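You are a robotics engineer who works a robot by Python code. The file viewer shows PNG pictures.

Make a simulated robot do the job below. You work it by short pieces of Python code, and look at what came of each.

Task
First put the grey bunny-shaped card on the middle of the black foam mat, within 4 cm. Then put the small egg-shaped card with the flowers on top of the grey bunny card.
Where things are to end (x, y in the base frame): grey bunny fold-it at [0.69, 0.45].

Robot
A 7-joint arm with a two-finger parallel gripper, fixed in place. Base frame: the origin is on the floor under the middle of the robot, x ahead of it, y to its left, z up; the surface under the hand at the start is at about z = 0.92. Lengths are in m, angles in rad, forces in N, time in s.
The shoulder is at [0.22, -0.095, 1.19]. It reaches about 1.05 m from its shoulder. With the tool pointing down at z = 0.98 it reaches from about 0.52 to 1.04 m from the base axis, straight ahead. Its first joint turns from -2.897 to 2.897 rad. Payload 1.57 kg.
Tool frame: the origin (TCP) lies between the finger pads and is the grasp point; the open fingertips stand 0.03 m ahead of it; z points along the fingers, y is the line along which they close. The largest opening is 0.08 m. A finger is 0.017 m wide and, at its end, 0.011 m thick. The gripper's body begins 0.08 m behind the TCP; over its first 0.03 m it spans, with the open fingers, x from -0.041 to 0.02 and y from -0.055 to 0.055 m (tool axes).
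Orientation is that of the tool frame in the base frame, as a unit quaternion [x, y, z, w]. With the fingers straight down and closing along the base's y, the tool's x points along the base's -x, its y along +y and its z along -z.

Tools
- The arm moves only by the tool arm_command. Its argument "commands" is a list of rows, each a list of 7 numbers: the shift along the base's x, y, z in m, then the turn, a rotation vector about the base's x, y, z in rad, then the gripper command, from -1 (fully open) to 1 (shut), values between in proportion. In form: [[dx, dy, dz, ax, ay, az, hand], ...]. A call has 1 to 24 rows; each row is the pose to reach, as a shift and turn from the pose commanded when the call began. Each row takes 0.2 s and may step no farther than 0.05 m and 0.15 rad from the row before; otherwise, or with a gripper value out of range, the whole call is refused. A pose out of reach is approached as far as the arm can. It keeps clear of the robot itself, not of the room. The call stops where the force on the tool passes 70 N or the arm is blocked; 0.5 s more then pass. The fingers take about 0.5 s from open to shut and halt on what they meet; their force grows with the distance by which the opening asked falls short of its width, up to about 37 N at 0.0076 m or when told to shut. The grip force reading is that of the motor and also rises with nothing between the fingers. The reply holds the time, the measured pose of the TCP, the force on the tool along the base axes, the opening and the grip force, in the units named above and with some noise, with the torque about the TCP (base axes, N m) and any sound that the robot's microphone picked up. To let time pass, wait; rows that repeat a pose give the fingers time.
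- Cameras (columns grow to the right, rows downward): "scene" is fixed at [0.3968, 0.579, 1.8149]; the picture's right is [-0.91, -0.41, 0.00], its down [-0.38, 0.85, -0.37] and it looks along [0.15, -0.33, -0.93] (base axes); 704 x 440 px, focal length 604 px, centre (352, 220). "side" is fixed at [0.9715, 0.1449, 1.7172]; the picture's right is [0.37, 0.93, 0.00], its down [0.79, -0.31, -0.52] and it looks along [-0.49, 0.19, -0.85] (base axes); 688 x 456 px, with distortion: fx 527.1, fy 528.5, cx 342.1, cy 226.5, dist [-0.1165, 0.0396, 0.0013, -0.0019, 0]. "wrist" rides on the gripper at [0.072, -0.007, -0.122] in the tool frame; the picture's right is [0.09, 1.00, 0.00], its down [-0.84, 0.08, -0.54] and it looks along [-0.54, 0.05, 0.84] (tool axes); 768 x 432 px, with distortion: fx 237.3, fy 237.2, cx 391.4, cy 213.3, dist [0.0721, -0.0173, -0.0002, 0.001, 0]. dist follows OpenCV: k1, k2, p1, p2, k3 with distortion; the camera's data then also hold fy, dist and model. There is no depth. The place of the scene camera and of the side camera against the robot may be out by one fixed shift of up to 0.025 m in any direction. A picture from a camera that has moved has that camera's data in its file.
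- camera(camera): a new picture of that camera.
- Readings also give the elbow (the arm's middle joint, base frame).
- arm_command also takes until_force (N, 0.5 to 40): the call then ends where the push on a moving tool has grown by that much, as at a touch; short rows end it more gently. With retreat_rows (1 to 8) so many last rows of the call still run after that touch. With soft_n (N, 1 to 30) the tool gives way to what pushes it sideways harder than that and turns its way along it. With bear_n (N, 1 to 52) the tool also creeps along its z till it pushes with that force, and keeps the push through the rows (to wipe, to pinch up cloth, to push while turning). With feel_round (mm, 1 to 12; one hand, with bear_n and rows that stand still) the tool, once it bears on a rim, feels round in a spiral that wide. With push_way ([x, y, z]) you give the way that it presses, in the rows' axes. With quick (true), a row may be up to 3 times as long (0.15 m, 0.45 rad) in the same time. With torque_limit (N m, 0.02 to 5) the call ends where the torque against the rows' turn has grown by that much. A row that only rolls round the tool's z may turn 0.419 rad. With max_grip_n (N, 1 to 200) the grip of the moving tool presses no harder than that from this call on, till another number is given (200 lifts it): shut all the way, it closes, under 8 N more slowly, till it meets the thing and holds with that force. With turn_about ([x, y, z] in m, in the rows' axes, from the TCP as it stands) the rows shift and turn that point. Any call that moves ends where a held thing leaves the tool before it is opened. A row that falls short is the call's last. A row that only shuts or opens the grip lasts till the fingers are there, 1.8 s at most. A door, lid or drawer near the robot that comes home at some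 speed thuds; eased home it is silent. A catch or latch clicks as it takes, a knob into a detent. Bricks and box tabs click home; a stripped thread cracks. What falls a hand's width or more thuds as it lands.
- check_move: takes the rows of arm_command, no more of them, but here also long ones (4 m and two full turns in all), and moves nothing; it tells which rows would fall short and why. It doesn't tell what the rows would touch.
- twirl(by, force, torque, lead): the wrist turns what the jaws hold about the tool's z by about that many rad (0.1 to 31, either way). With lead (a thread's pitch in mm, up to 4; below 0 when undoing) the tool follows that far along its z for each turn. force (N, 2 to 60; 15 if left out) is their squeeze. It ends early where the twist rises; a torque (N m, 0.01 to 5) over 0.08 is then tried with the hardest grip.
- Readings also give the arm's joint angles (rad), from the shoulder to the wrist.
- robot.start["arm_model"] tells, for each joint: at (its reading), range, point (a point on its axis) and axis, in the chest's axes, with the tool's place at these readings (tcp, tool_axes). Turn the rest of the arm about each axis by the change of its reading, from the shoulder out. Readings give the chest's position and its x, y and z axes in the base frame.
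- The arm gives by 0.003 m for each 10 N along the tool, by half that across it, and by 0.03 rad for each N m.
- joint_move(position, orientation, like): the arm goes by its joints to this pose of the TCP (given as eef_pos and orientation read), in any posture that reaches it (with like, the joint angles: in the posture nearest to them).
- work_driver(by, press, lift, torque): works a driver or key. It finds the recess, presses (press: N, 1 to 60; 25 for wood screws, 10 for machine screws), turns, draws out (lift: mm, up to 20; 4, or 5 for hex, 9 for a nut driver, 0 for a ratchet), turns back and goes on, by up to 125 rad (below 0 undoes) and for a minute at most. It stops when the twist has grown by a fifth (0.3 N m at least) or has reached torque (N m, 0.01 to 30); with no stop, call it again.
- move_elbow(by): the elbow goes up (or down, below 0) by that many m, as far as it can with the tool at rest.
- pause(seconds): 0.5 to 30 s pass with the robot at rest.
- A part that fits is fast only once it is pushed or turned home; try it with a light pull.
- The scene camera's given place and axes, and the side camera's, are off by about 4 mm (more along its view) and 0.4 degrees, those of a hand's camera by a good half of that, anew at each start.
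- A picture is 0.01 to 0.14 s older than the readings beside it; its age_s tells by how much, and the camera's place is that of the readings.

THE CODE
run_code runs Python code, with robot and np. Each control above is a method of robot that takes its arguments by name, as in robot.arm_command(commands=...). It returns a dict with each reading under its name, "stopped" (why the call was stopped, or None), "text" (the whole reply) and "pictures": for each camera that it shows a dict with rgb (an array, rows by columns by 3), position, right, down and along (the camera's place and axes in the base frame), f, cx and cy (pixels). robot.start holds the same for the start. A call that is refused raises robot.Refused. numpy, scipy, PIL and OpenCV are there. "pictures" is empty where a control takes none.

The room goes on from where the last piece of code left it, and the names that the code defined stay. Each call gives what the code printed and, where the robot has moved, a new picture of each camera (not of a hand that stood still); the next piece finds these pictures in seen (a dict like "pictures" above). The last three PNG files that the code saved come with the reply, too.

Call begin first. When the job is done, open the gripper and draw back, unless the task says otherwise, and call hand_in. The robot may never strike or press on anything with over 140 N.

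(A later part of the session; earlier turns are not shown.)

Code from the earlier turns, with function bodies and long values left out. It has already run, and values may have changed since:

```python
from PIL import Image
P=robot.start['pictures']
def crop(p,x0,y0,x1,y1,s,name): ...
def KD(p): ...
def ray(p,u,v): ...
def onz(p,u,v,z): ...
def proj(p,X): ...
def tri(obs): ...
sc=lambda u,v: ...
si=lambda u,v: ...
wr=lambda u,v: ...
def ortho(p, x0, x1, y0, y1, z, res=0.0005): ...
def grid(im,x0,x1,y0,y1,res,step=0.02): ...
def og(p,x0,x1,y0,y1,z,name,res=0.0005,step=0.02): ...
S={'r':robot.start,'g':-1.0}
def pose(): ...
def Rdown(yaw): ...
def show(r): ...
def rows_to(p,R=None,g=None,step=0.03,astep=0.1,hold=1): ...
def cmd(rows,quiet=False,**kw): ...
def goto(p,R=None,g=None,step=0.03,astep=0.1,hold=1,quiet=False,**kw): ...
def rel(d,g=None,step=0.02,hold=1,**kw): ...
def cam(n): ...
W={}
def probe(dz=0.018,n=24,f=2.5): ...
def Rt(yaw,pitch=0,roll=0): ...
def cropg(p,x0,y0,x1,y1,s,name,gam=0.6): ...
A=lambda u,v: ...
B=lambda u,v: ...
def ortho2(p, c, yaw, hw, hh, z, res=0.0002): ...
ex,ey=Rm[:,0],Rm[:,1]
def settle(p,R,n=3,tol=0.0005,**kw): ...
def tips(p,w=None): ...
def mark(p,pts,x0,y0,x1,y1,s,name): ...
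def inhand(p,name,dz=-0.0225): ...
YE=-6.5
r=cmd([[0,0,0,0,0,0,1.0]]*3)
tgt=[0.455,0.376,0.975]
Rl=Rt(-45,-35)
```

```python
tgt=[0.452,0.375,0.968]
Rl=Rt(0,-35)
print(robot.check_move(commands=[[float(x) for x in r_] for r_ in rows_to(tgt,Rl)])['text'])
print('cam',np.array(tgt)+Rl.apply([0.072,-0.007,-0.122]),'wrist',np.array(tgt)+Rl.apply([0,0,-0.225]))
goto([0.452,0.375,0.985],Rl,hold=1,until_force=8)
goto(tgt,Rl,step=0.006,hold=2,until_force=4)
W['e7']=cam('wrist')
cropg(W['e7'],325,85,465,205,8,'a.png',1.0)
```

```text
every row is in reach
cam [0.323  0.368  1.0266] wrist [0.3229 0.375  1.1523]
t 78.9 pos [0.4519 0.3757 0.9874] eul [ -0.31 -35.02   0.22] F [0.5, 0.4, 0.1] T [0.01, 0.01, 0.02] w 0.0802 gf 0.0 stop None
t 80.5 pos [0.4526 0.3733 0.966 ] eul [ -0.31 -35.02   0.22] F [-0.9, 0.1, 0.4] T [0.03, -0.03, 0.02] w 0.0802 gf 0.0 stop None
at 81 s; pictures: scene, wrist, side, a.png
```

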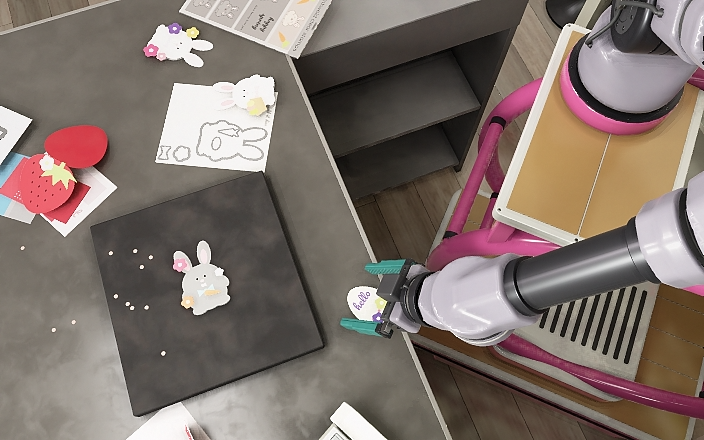

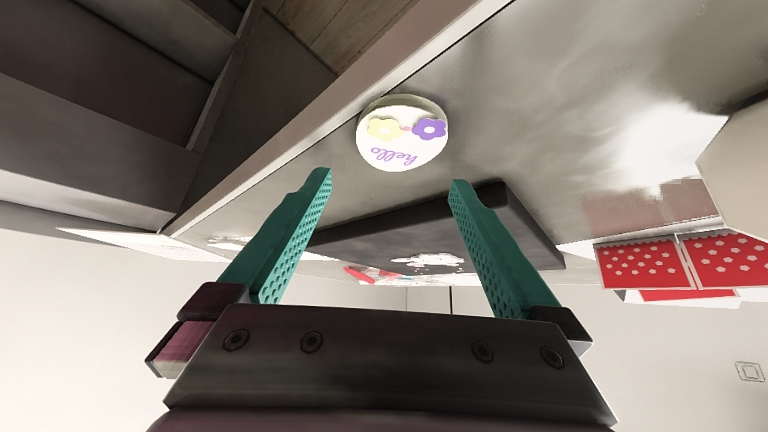

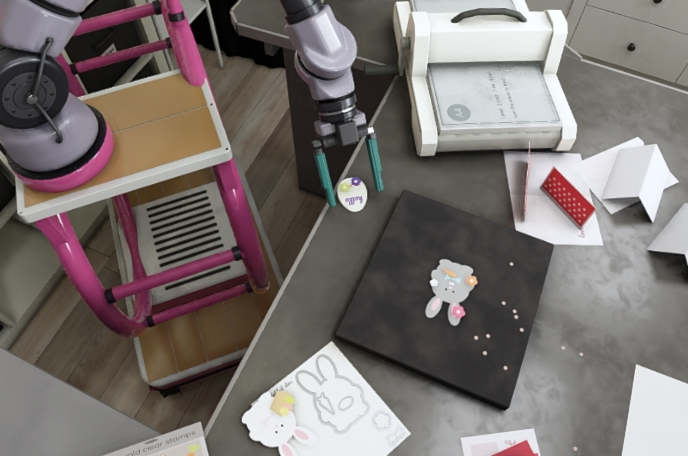

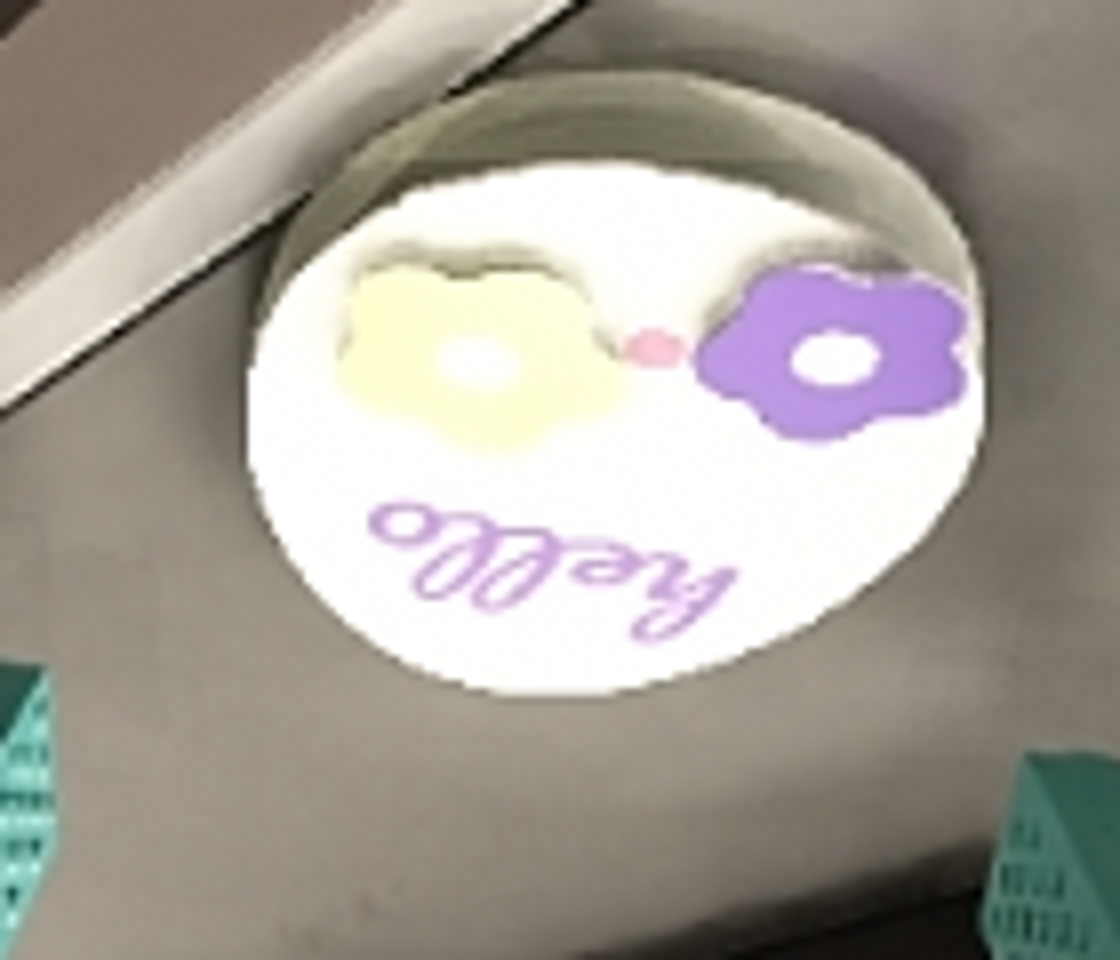

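```python
goto([0.452,0.375,0.99],Rl,hold=0,quiet=True)
goto([0.446,0.376,0.985],Rdown(YE),hold=1,g=-0.65)
settle(np.array([0.4455,0.3762,0.962]),Rdown(YE))
W['e8']=cam('wrist')
Image.fromarray(ortho2(W['e8'],pose()[0],YE,0.07,0.075,0.926,0.00015)).save('b.png')
```

```text
t 83.8 pos [0.4459 0.3758 0.984 ] eul [ 0.12 -0.11 -6.54] F [-0.6, 0.3, -0.8] T [0.01, -0.04, 0.01] w 0.0659 gf 0.1 stop None
t 86.3 pos [0.4439 0.3768 0.9602] eul [ 0.11  0.01 -6.54] F [-0.1, -1.1, -0.6] T [-0.01, 0.01, -0.01] w 0.0659 gf 0.1 stop None
at 86 s; pictures: scene, wrist, side, b.png
```

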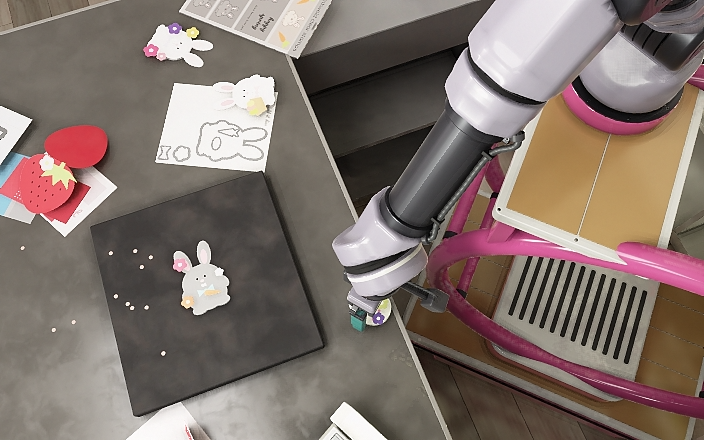

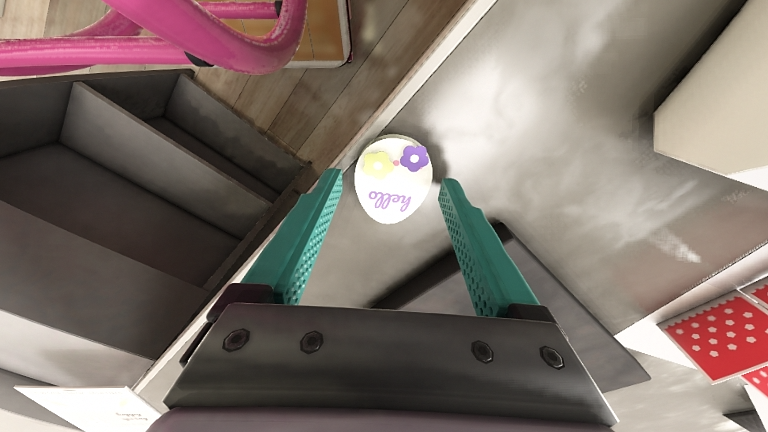

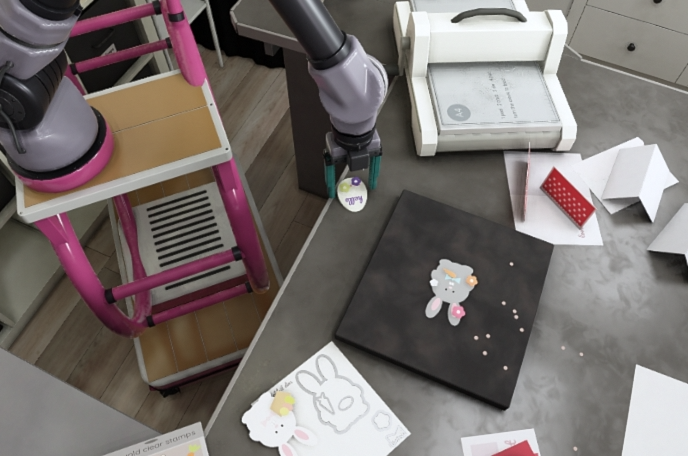

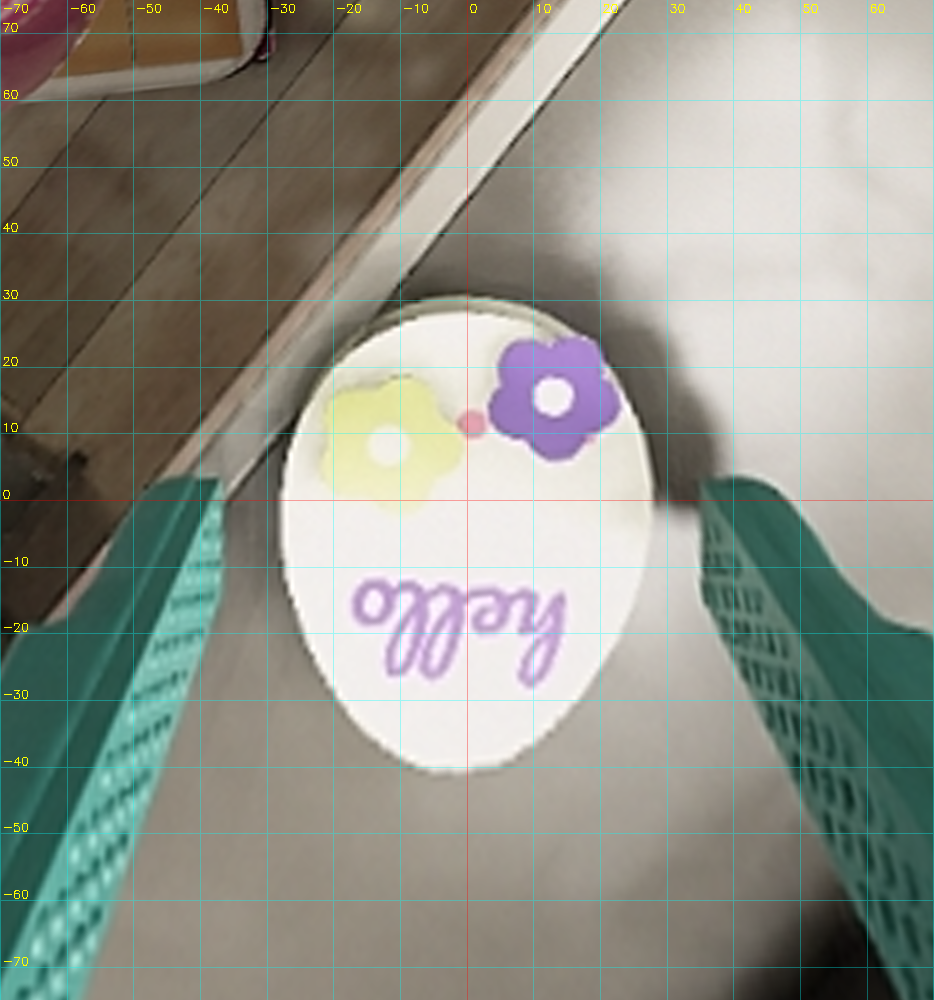

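```python
def mean():
    r=robot.pause(seconds=1.5);S['r']=r;show(r);return np.array(r['contact_force'])
r=rel([0.002,0,-0.005],step=0.0012,hold=1,until_force=2.5)
f0=mean()
r=probe(dz=0.009,n=24,f=2.5)
f=mean()
for i in range(4):
    if f[2]-f0[2]>1.0: break
    rel([0,0,-0.0004],hold=2,quiet=True);f=mean()
W['e9']=cam('wrist')
Image.fromarray(ortho2(W['e9'],pose()[0],YE,0.07,0.075,0.926,0.00015)).save('b.png')
```

```text
t 88.0 pos [0.4463 0.3757 0.9567] eul [ 0.11  0.01 -6.54] F [-0.5, 0.6, 0.4] T [0.0, -0.01, 0.0] w 0.0659 gf 0.1 stop None
t 89.5 pos [0.4464 0.3758 0.9567] eul [ 0.11  0.01 -6.54] F [0.2, -0.1, 0.1] T [0.03, -0.02, 0.0] w 0.0659 gf 0.1 stop None
t 94.2 pos [0.4453 0.3753 0.9494] eul [ 0.    0.   -6.54] F [0.2, 0.1, 0.9] T [-0.04, 0.02, -0.03] w 0.0659 gf 0.1 stop stopped in row 21: the force on the tool changed by as much as was asked; the commanded pose now lies on the row's line, as far along as the tool got
t 95.7 pos [0.4453 0.3753 0.9494] eul [ 0.    0.   -6.54] F [-0.3, -0.9, 0.9] T [0.01, 0.01, 0.01] w 0.0659 gf 0.4 stop None
t 97.9 pos [0.4453 0.3753 0.9494] eul [ 0.    0.   -6.54] F [-0.2, -0.3, 0.5] T [-0.04, 0.0, 0.0] w 0.0659 gf 0.4 stop None
t 100.1 pos [0.4453 0.3753 0.9494] eul [ 0.    0.   -6.54] F [1.0, -0.2, 3.1] T [-0.08, -0.01, 0.01] w 0.0659 gf 0.2 stop None
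at 100 s; pictures: scene, wrist, side, b.png
```

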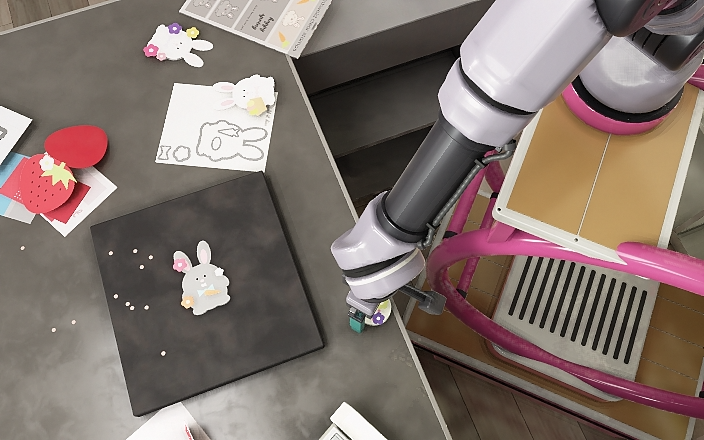

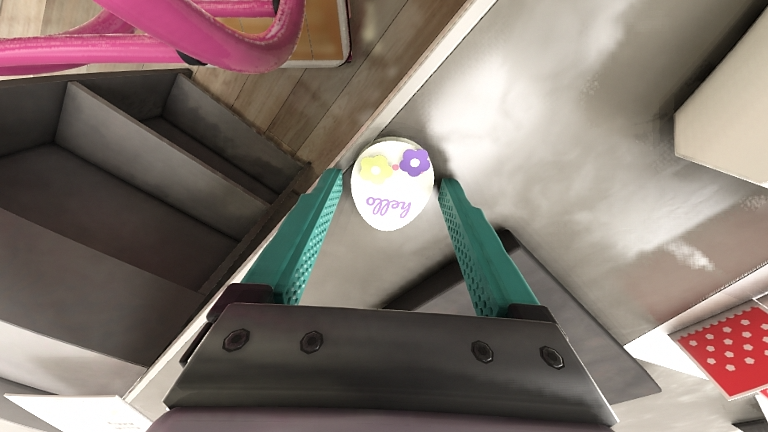

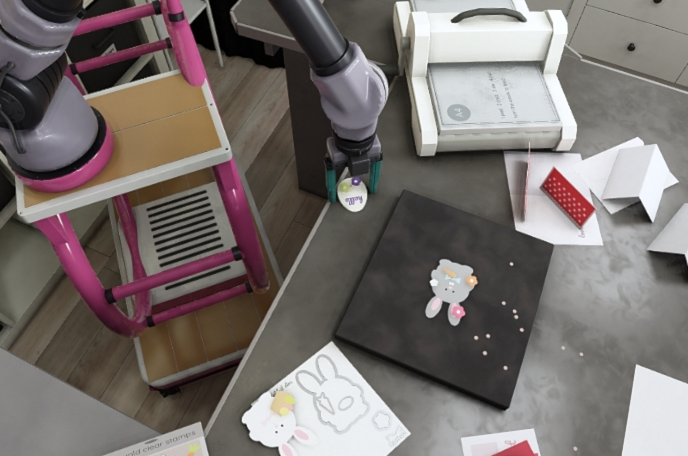

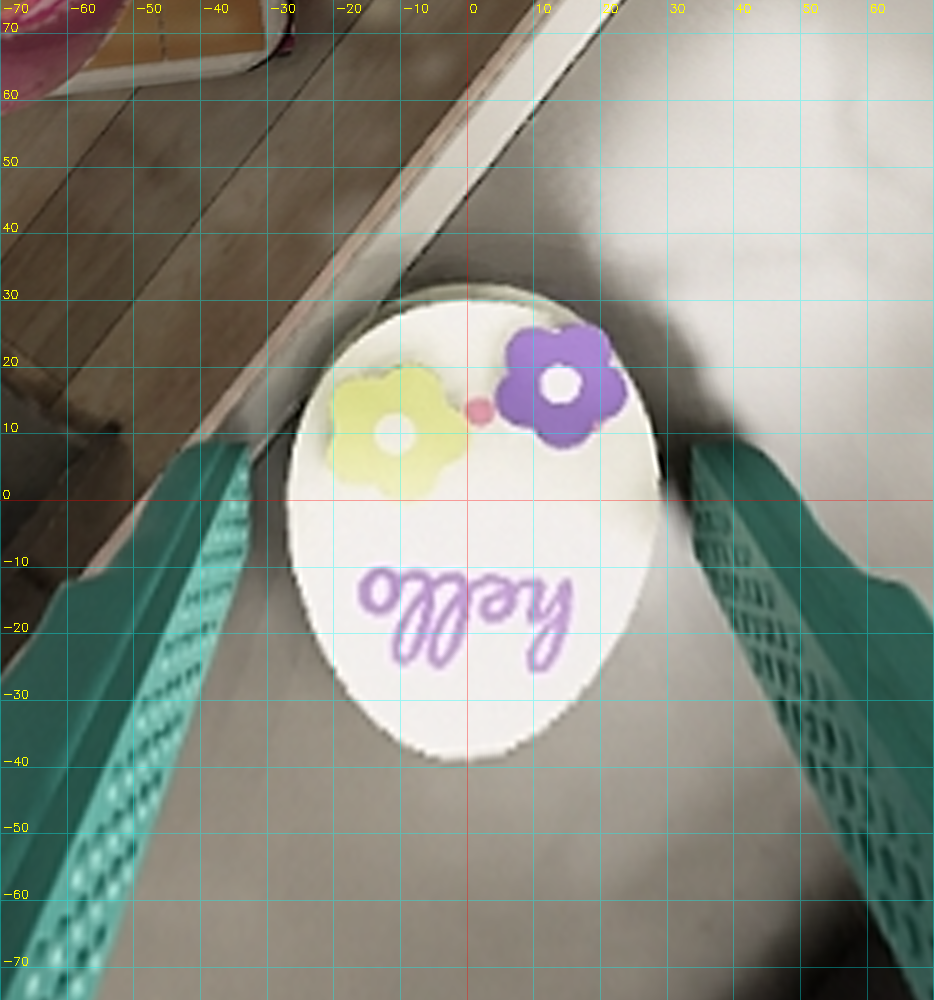

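```python
r=cmd([[0,0,0,0,0,0,1.0]]*6,max_grip_n=3.5)
r=cmd([[0,0,0,0,0,0,1.0]]*5);print([l for l in r['text'].split('\n') if 'mean' in l])
W['e10']=cam('wrist');inhand(W['e10'],'a.png',-0.0235)
```

```text
t 103.1 pos [0.445  0.3753 0.9494] eul [ 0.    0.   -6.54] F [-0.9, 0.4, 2.5] T [0.05, 0.0, 0.02] w 0.0529 gf 7.2 stop None
t 104.2 pos [0.445  0.3753 0.9494] eul [ 0.    0.   -6.54] F [-0.9, -0.7, 2.7] T [0.06, 0.01, 0.03] w 0.0529 gf 6.3 stop None
['mean force: [-0.27, -0.38, 3.43]']
at 104 s; pictures: scene, wrist, side, a.png
```

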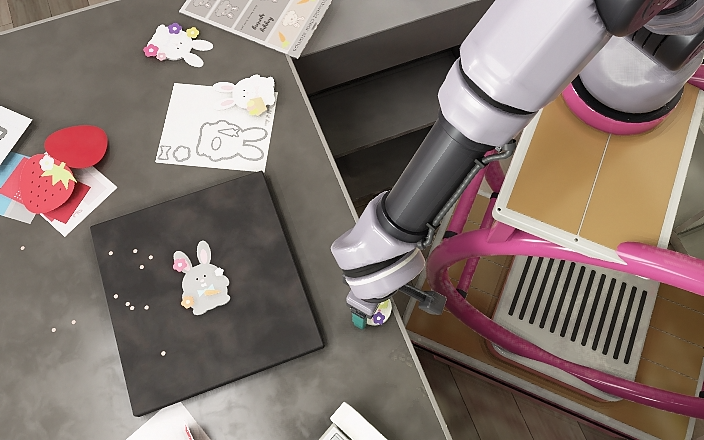

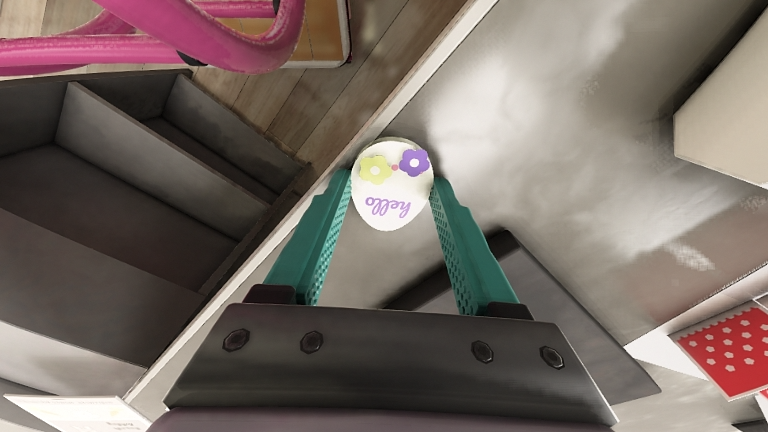

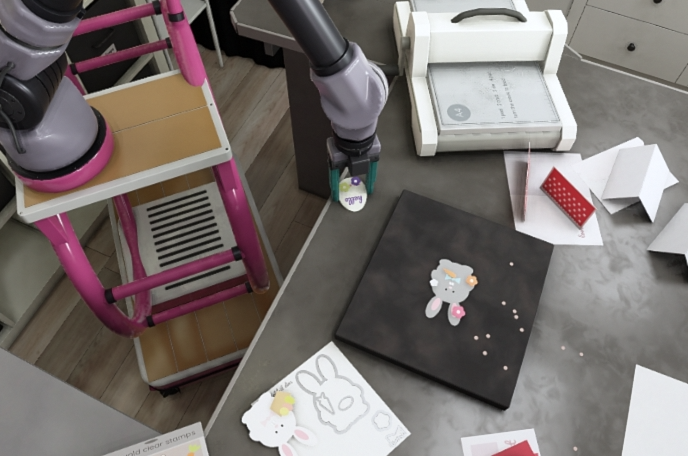

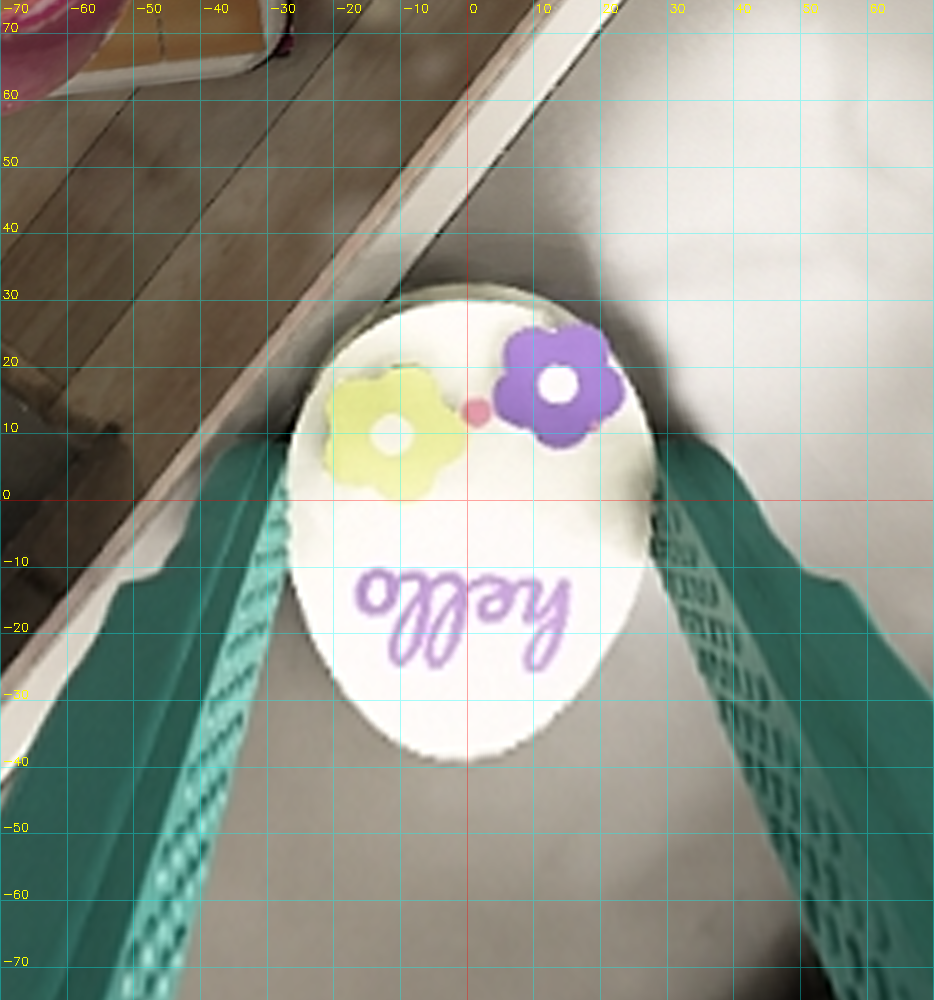

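```python
for i in range(3):
    r=rel([0,0,0.002],step=0.0005,hold=2)
    if r['gripper_width']<0.0515: break
W['e11']=cam('wrist');inhand(W['e11'],'a.png',-0.0235)
```

```text
t 105.8 pos [0.4459 0.376  0.9517] eul [-0.12  0.11 -6.54] F [1.2, 0.1, 1.1] T [-0.01, 0.04, -0.01] w 0.0529 gf 3.7 stop None
t 107.1 pos [0.4467 0.3762 0.9527] eul [-0.12  0.11 -6.54] F [0.1, 0.1, 0.0] T [-0.03, -0.01, 0.02] w 0.053 gf 4.2 stop None
t 108.4 pos [0.445  0.3767 0.9544] eul [-0.12  0.11 -6.54] F [-0.2, 0.0, 0.9] T [0.02, 0.0, 0.02] w 0.053 gf 3.9 stop None
at 108 s; pictures: scene, wrist, side, a.png
```

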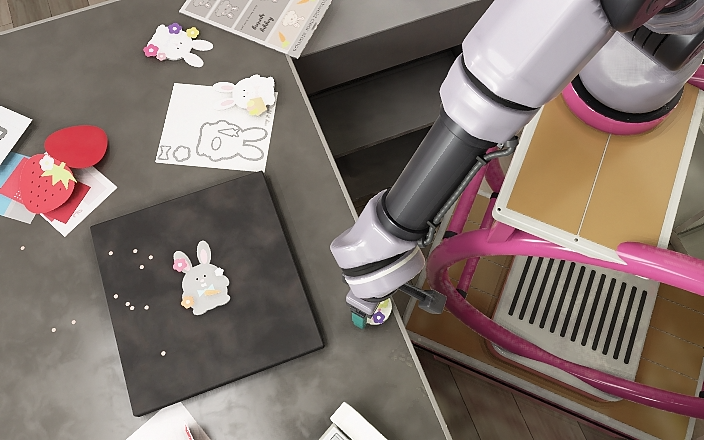

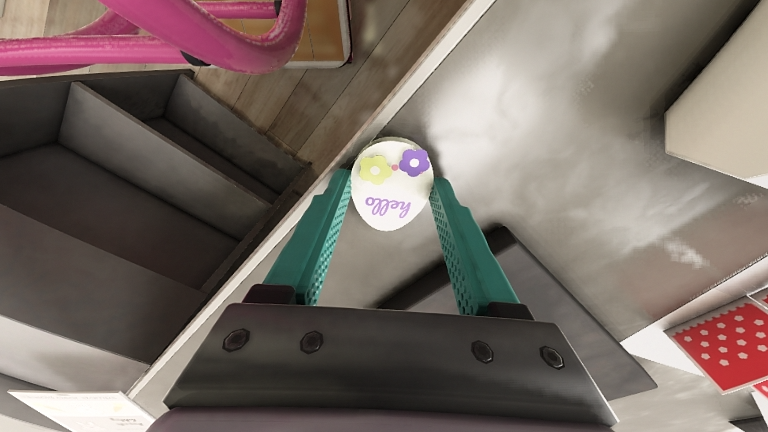

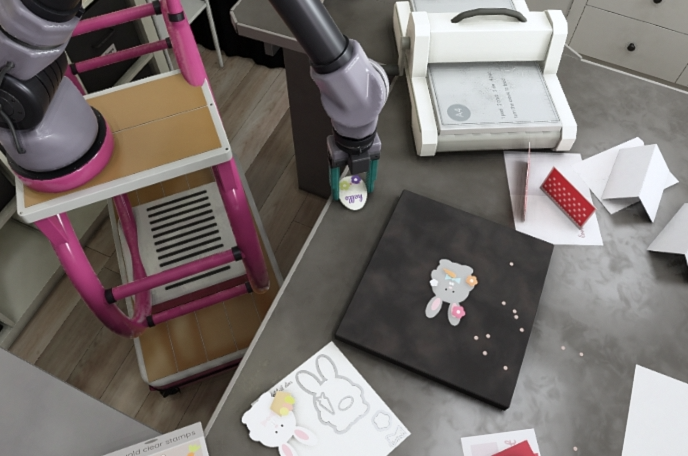

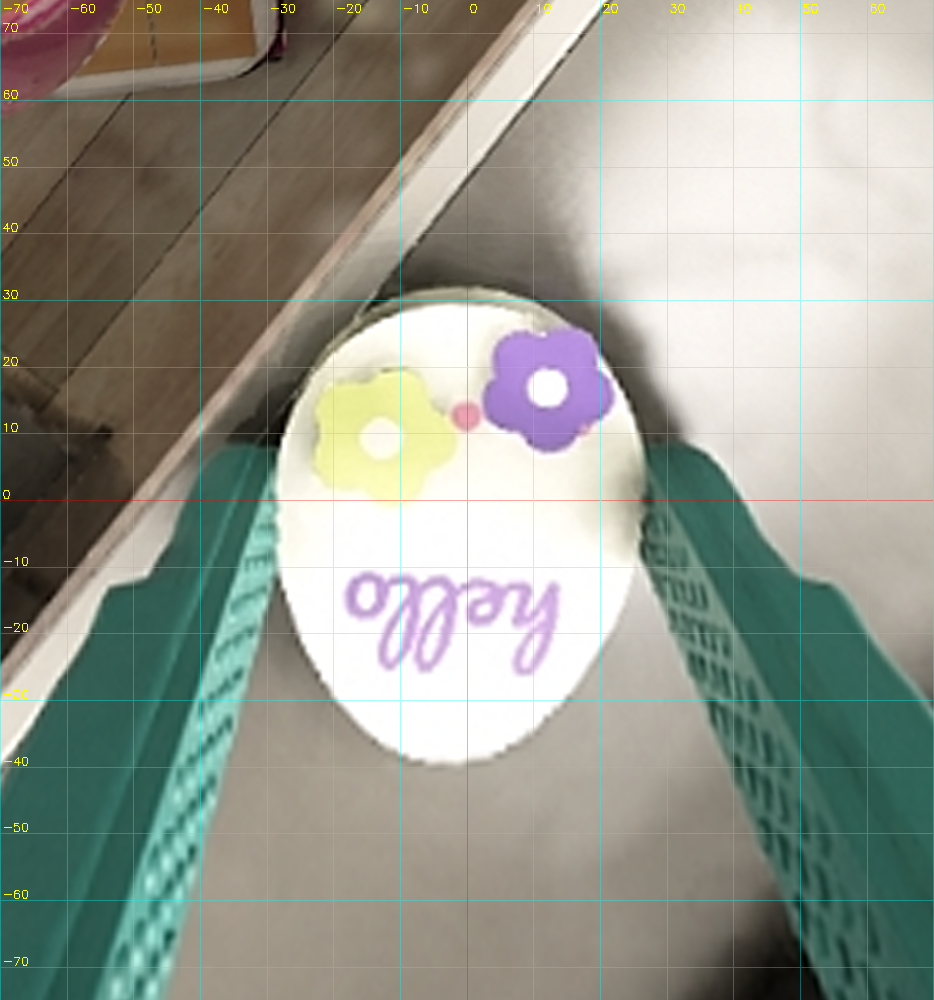

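```python
r=rel([0.012,0.012,0.003],step=0.002,hold=1)
if r['gripper_width']>0.0515:
    r=rel([0,0,0.031],step=0.003,hold=2)
W['e12']=cam('wrist');inhand(W['e12'],'a.png',-0.0235)
```

```text
t 110.6 pos [0.458  0.388  0.9577] eul [-0.12  0.11 -6.54] F [-0.8, -0.3, 0.3] T [-0.01, 0.01, -0.07] w 0.053 gf 3.7 stop None
t 113.3 pos [0.4579 0.3883 0.9884] eul [-0.12  0.11 -6.54] F [0.0, 0.1, 0.6] T [0.01, 0.0, 0.03] w 0.053 gf 4.4 stop None
at 113 s; pictures: scene, wrist, side, a.png
```

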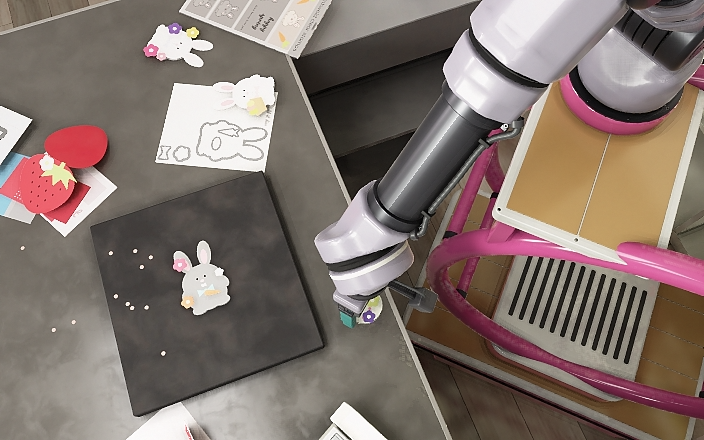

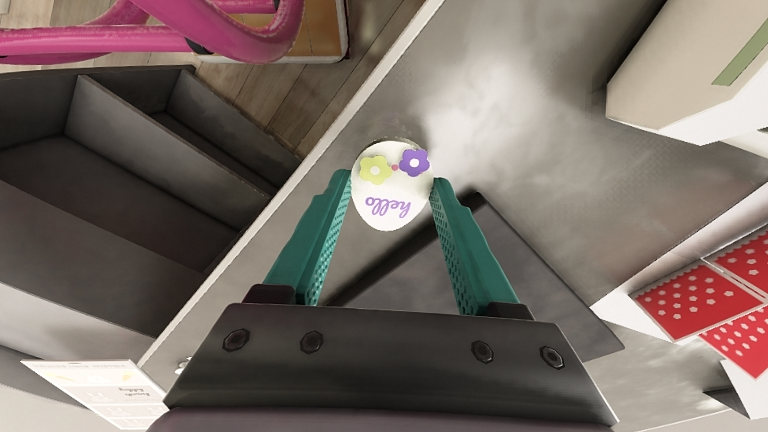

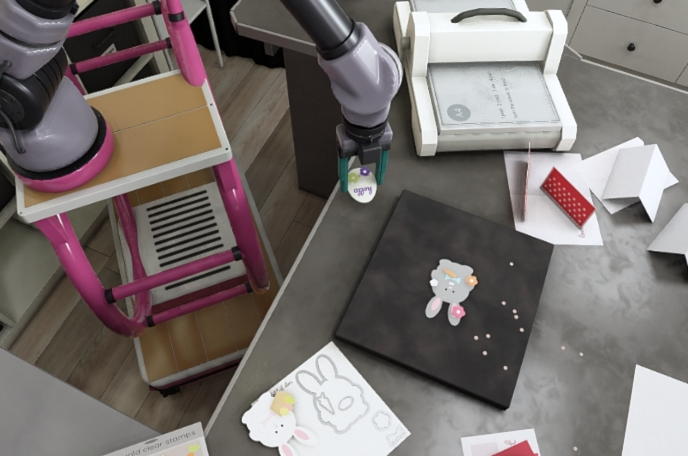

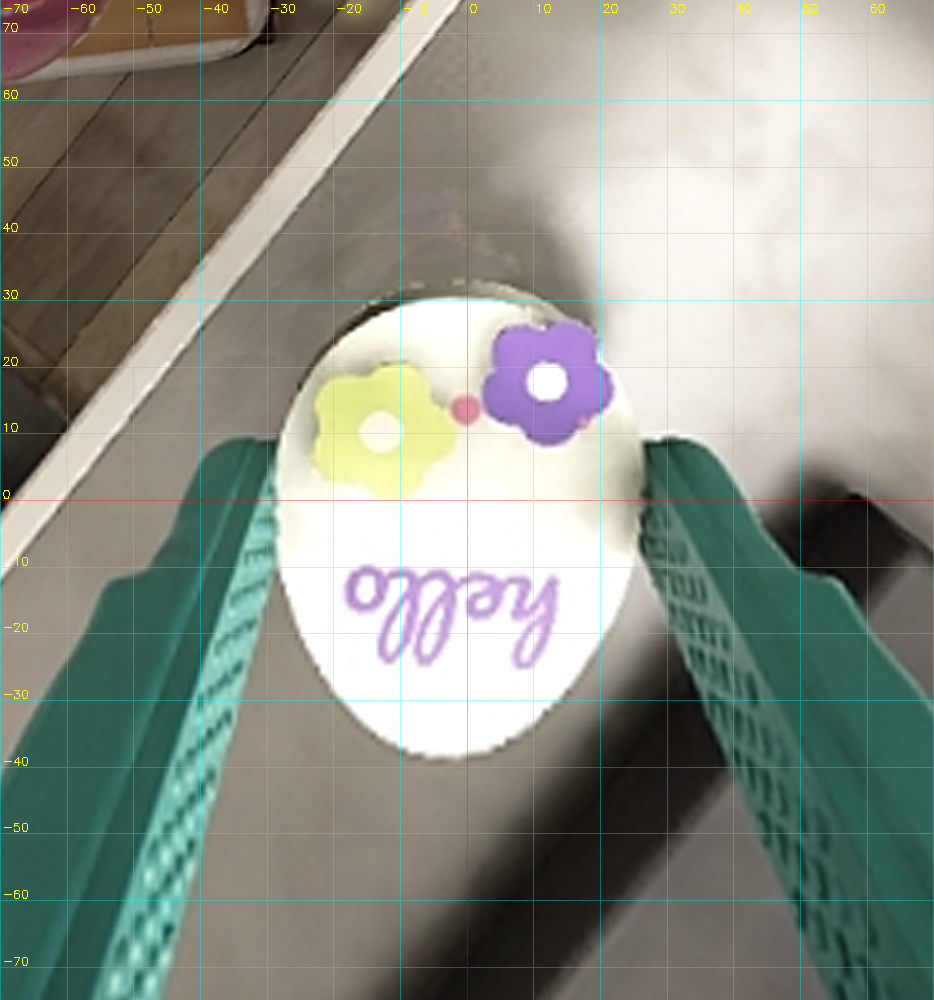

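```python
tE=np.array([0.69,0.45,0.990])+0.0075*ex-0.001*ey
r=goto([0.57,0.42,0.990],Rdown(-20),step=0.007,astep=0.03,hold=0)
if r['gripper_width']>0.0515:
    r=goto(tE,Rdown(-42),step=0.007,astep=0.03,hold=2)
W['e13']=cam('wrist')
Image.fromarray(ortho2(W['e13'],[0.69,0.45],-45,0.07,0.075,0.949,0.00015)).save('a.png')
print('rel',(pose()[0]-[0.69,0.45,0])@ex,(pose()[0]-[0.69,0.45,0])@ey)
```

```text
t 117.3 pos [0.5707 0.4185 0.9905] eul [ -0.17  -0.38 -20.15] F [-0.2, -0.9, -0.2] T [0.01, 0.01, -0.02] w 0.053 gf 4.0 stop None
t 121.2 pos [0.6856 0.4563 0.9904] eul [  0.21   0.08 -41.58] F [-0.2, 0.8, -0.1] T [0.02, 0.02, 0.0] w 0.053 gf 4.6 stop None
rel 0.007566042558696011 0.0013435028842544486
at 121 s; pictures: scene, wrist, side, a.png
```

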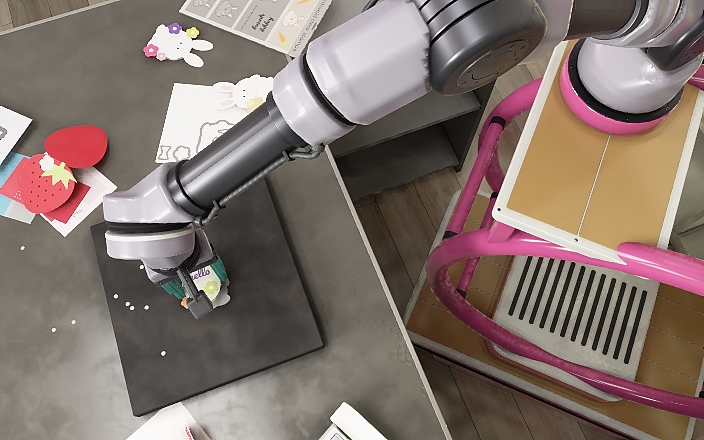

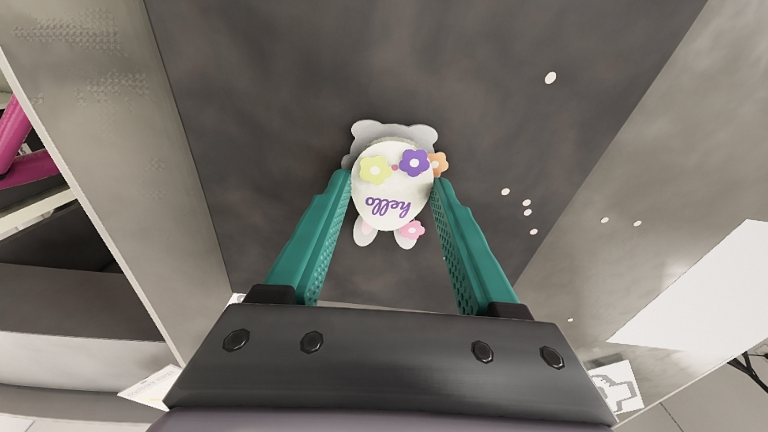

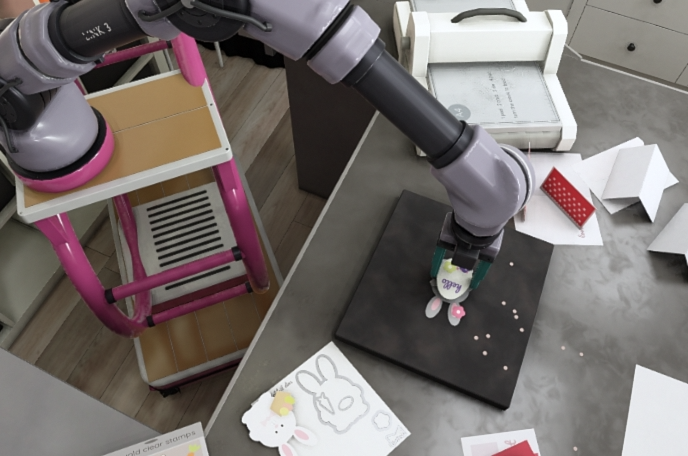

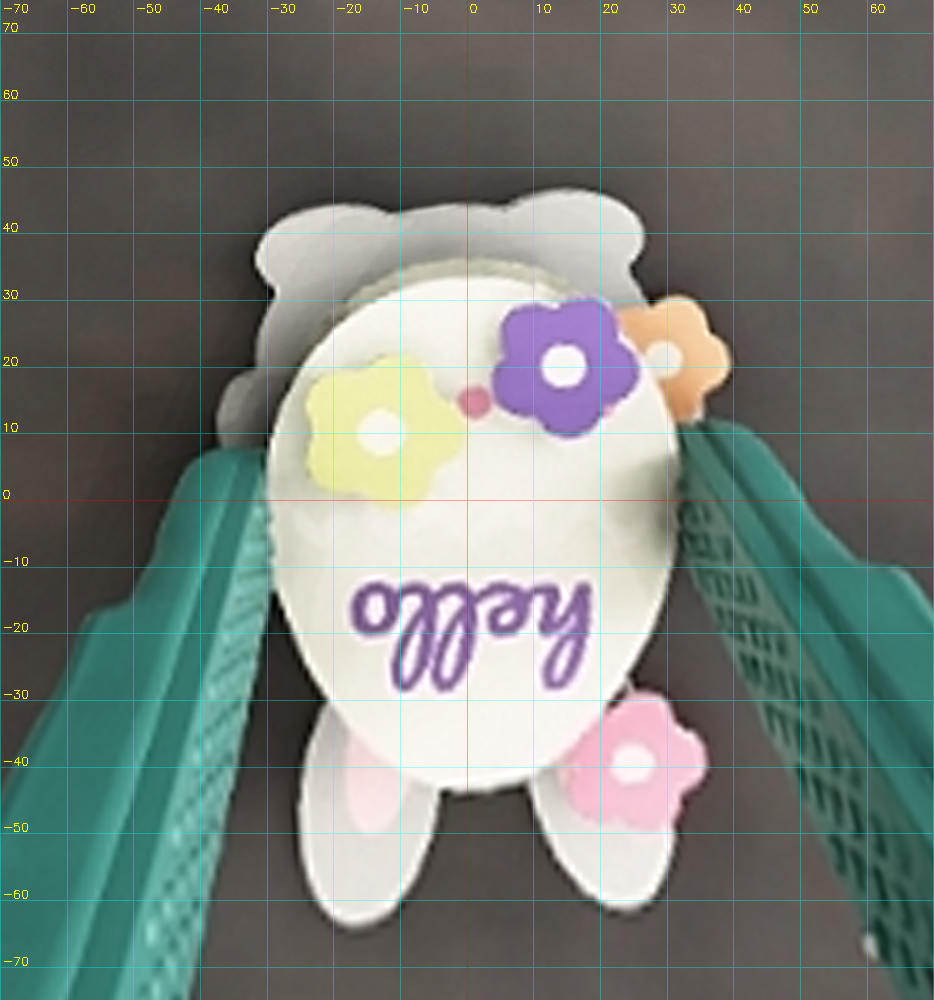

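```python
r=rel(-0.0012*ey+np.array([0,0,-0.006]),step=0.001,hold=1,until_force=2.0)
if not r['stopped']:
    r=probe(dz=0.008,n=24,f=1.8)
r=cmd([[0,0,0,0,0,0,1.0]]*5);print([l for l in r['text'].split('\n') if 'mean' in l])
W['e14']=cam('wrist')
Image.fromarray(ortho2(W['e14'],[0.69,0.45],-45,0.07,0.075,0.949,0.00015)).save('a.png')
```

```text
t 123.0 pos [0.6811 0.455  0.9842] eul [  0.21   0.08 -41.58] F [0.7, -0.6, -0.7] T [0.0, 0.01, 0.01] w 0.053 gf 4.4 stop None
t 128.7 pos [0.683  0.4559 0.9758] eul [  0.25  -0.03 -41.58] F [0.5, -0.4, 1.4] T [-0.04, -0.02, 0.0] w 0.053 gf 3.8 stop stopped in row 24: the force on the tool changed by as much as was asked; the commanded pose now lies on the row's line, as far along as the tool got
t 129.8 pos [0.6829 0.4558 0.9758] eul [  0.21   0.08 -41.58] F [0.3, 1.2, 1.6] T [-0.02, 0.02, -0.03] w 0.0528 gf 4.4 stop None
['mean force: [0.29, -0.05, 1.57]']
at 130 s; pictures: scene, wrist, side, a.png
```

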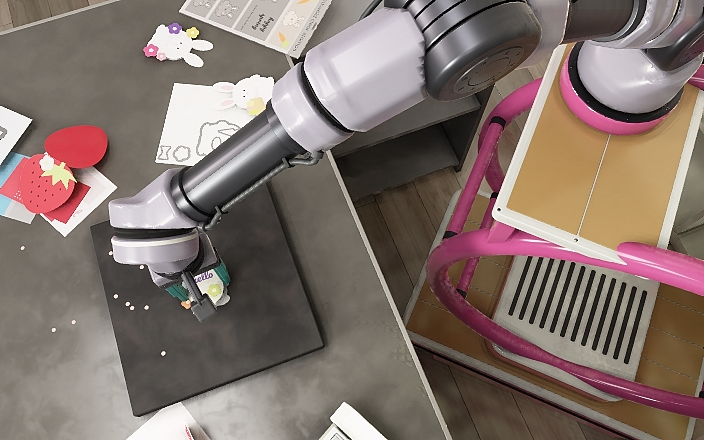

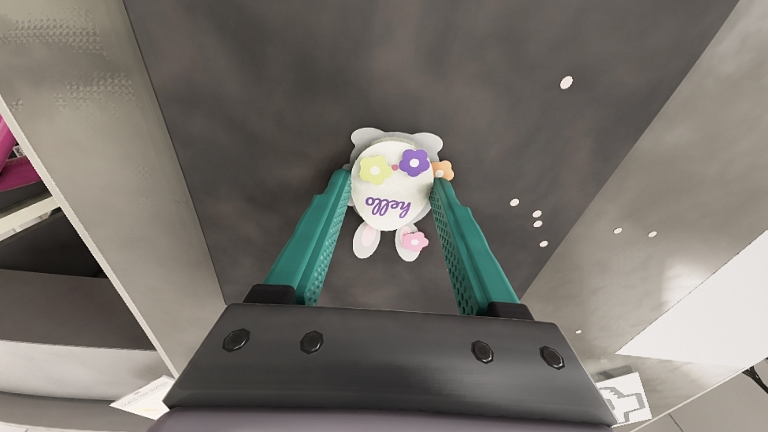

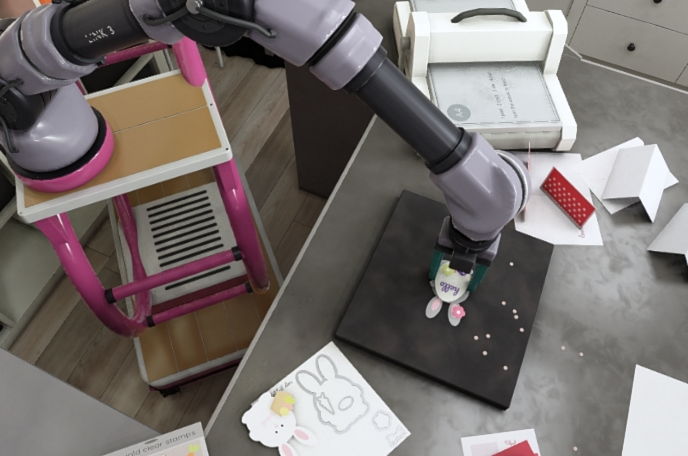

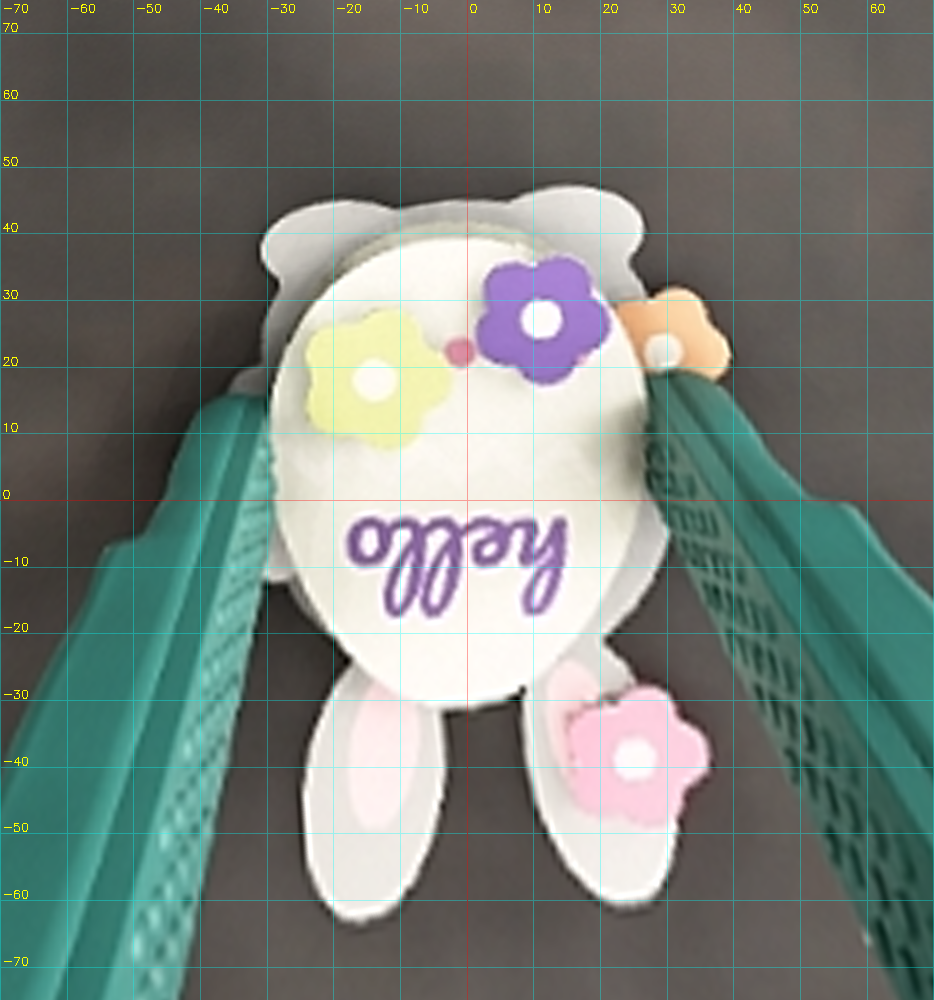

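```python
import re
def meanf(r):
    m=re.search(r'mean force: \[(.*?)\]',r['text']);return np.array([float(x) for x in m.group(1).split(',')]) if m else None
for i in range(3):
    r=rel([0,0,0.0006],hold=7);f=meanf(r);print(f)
    if f is not None and f[2]<0.5: break
cmd([[0,0,0,0,0,0,-0.55]]*6)
W['e15']=cam('wrist')
rel([0,0,0.012],step=0.002,hold=1)
rel([0,0,0.03],step=0.01,hold=2,g=-1.0)
W['e16']=cam('wrist')
Image.fromarray(ortho2(W['e15'],[0.69,0.45],-45,0.07,0.075,0.949,0.00015)).save('a.png')
Image.fromarray(ortho2(W['e16'],[0.69,0.45],-45,0.07,0.075,0.949,0.00015)).save('b.png')
```

```text
t 131.5 pos [0.683  0.4558 0.9763] eul [  0.21   0.08 -41.58] F [1.1, 0.0, 0.3] T [0.0, 0.04, -0.01] w 0.0532 gf 4.3 stop None
[ 0.   -0.13  0.09]
t 133.3 pos [0.6829 0.4543 0.9785] eul [  0.21   0.08 -41.58] F [-0.4, -0.1, 0.5] T [0.01, 0.02, -0.03] w 0.0619 gf 0.1 stop None
t 134.9 pos [0.6829 0.4544 0.9901] eul [  0.21   0.08 -41.58] F [1.0, -0.7, -0.6] T [0.02, 0.06, 0.04] w 0.0619 gf 0.0 stop None
t 135.9 pos [0.6816 0.4573 1.0188] eul [  0.21   0.08 -41.58] F [0.0, -0.3, -0.4] T [-0.02, 0.0, -0.04] w 0.08 gf 0.0 stop None
at 136 s; pictures: scene, wrist, side, a.png, b.png
```

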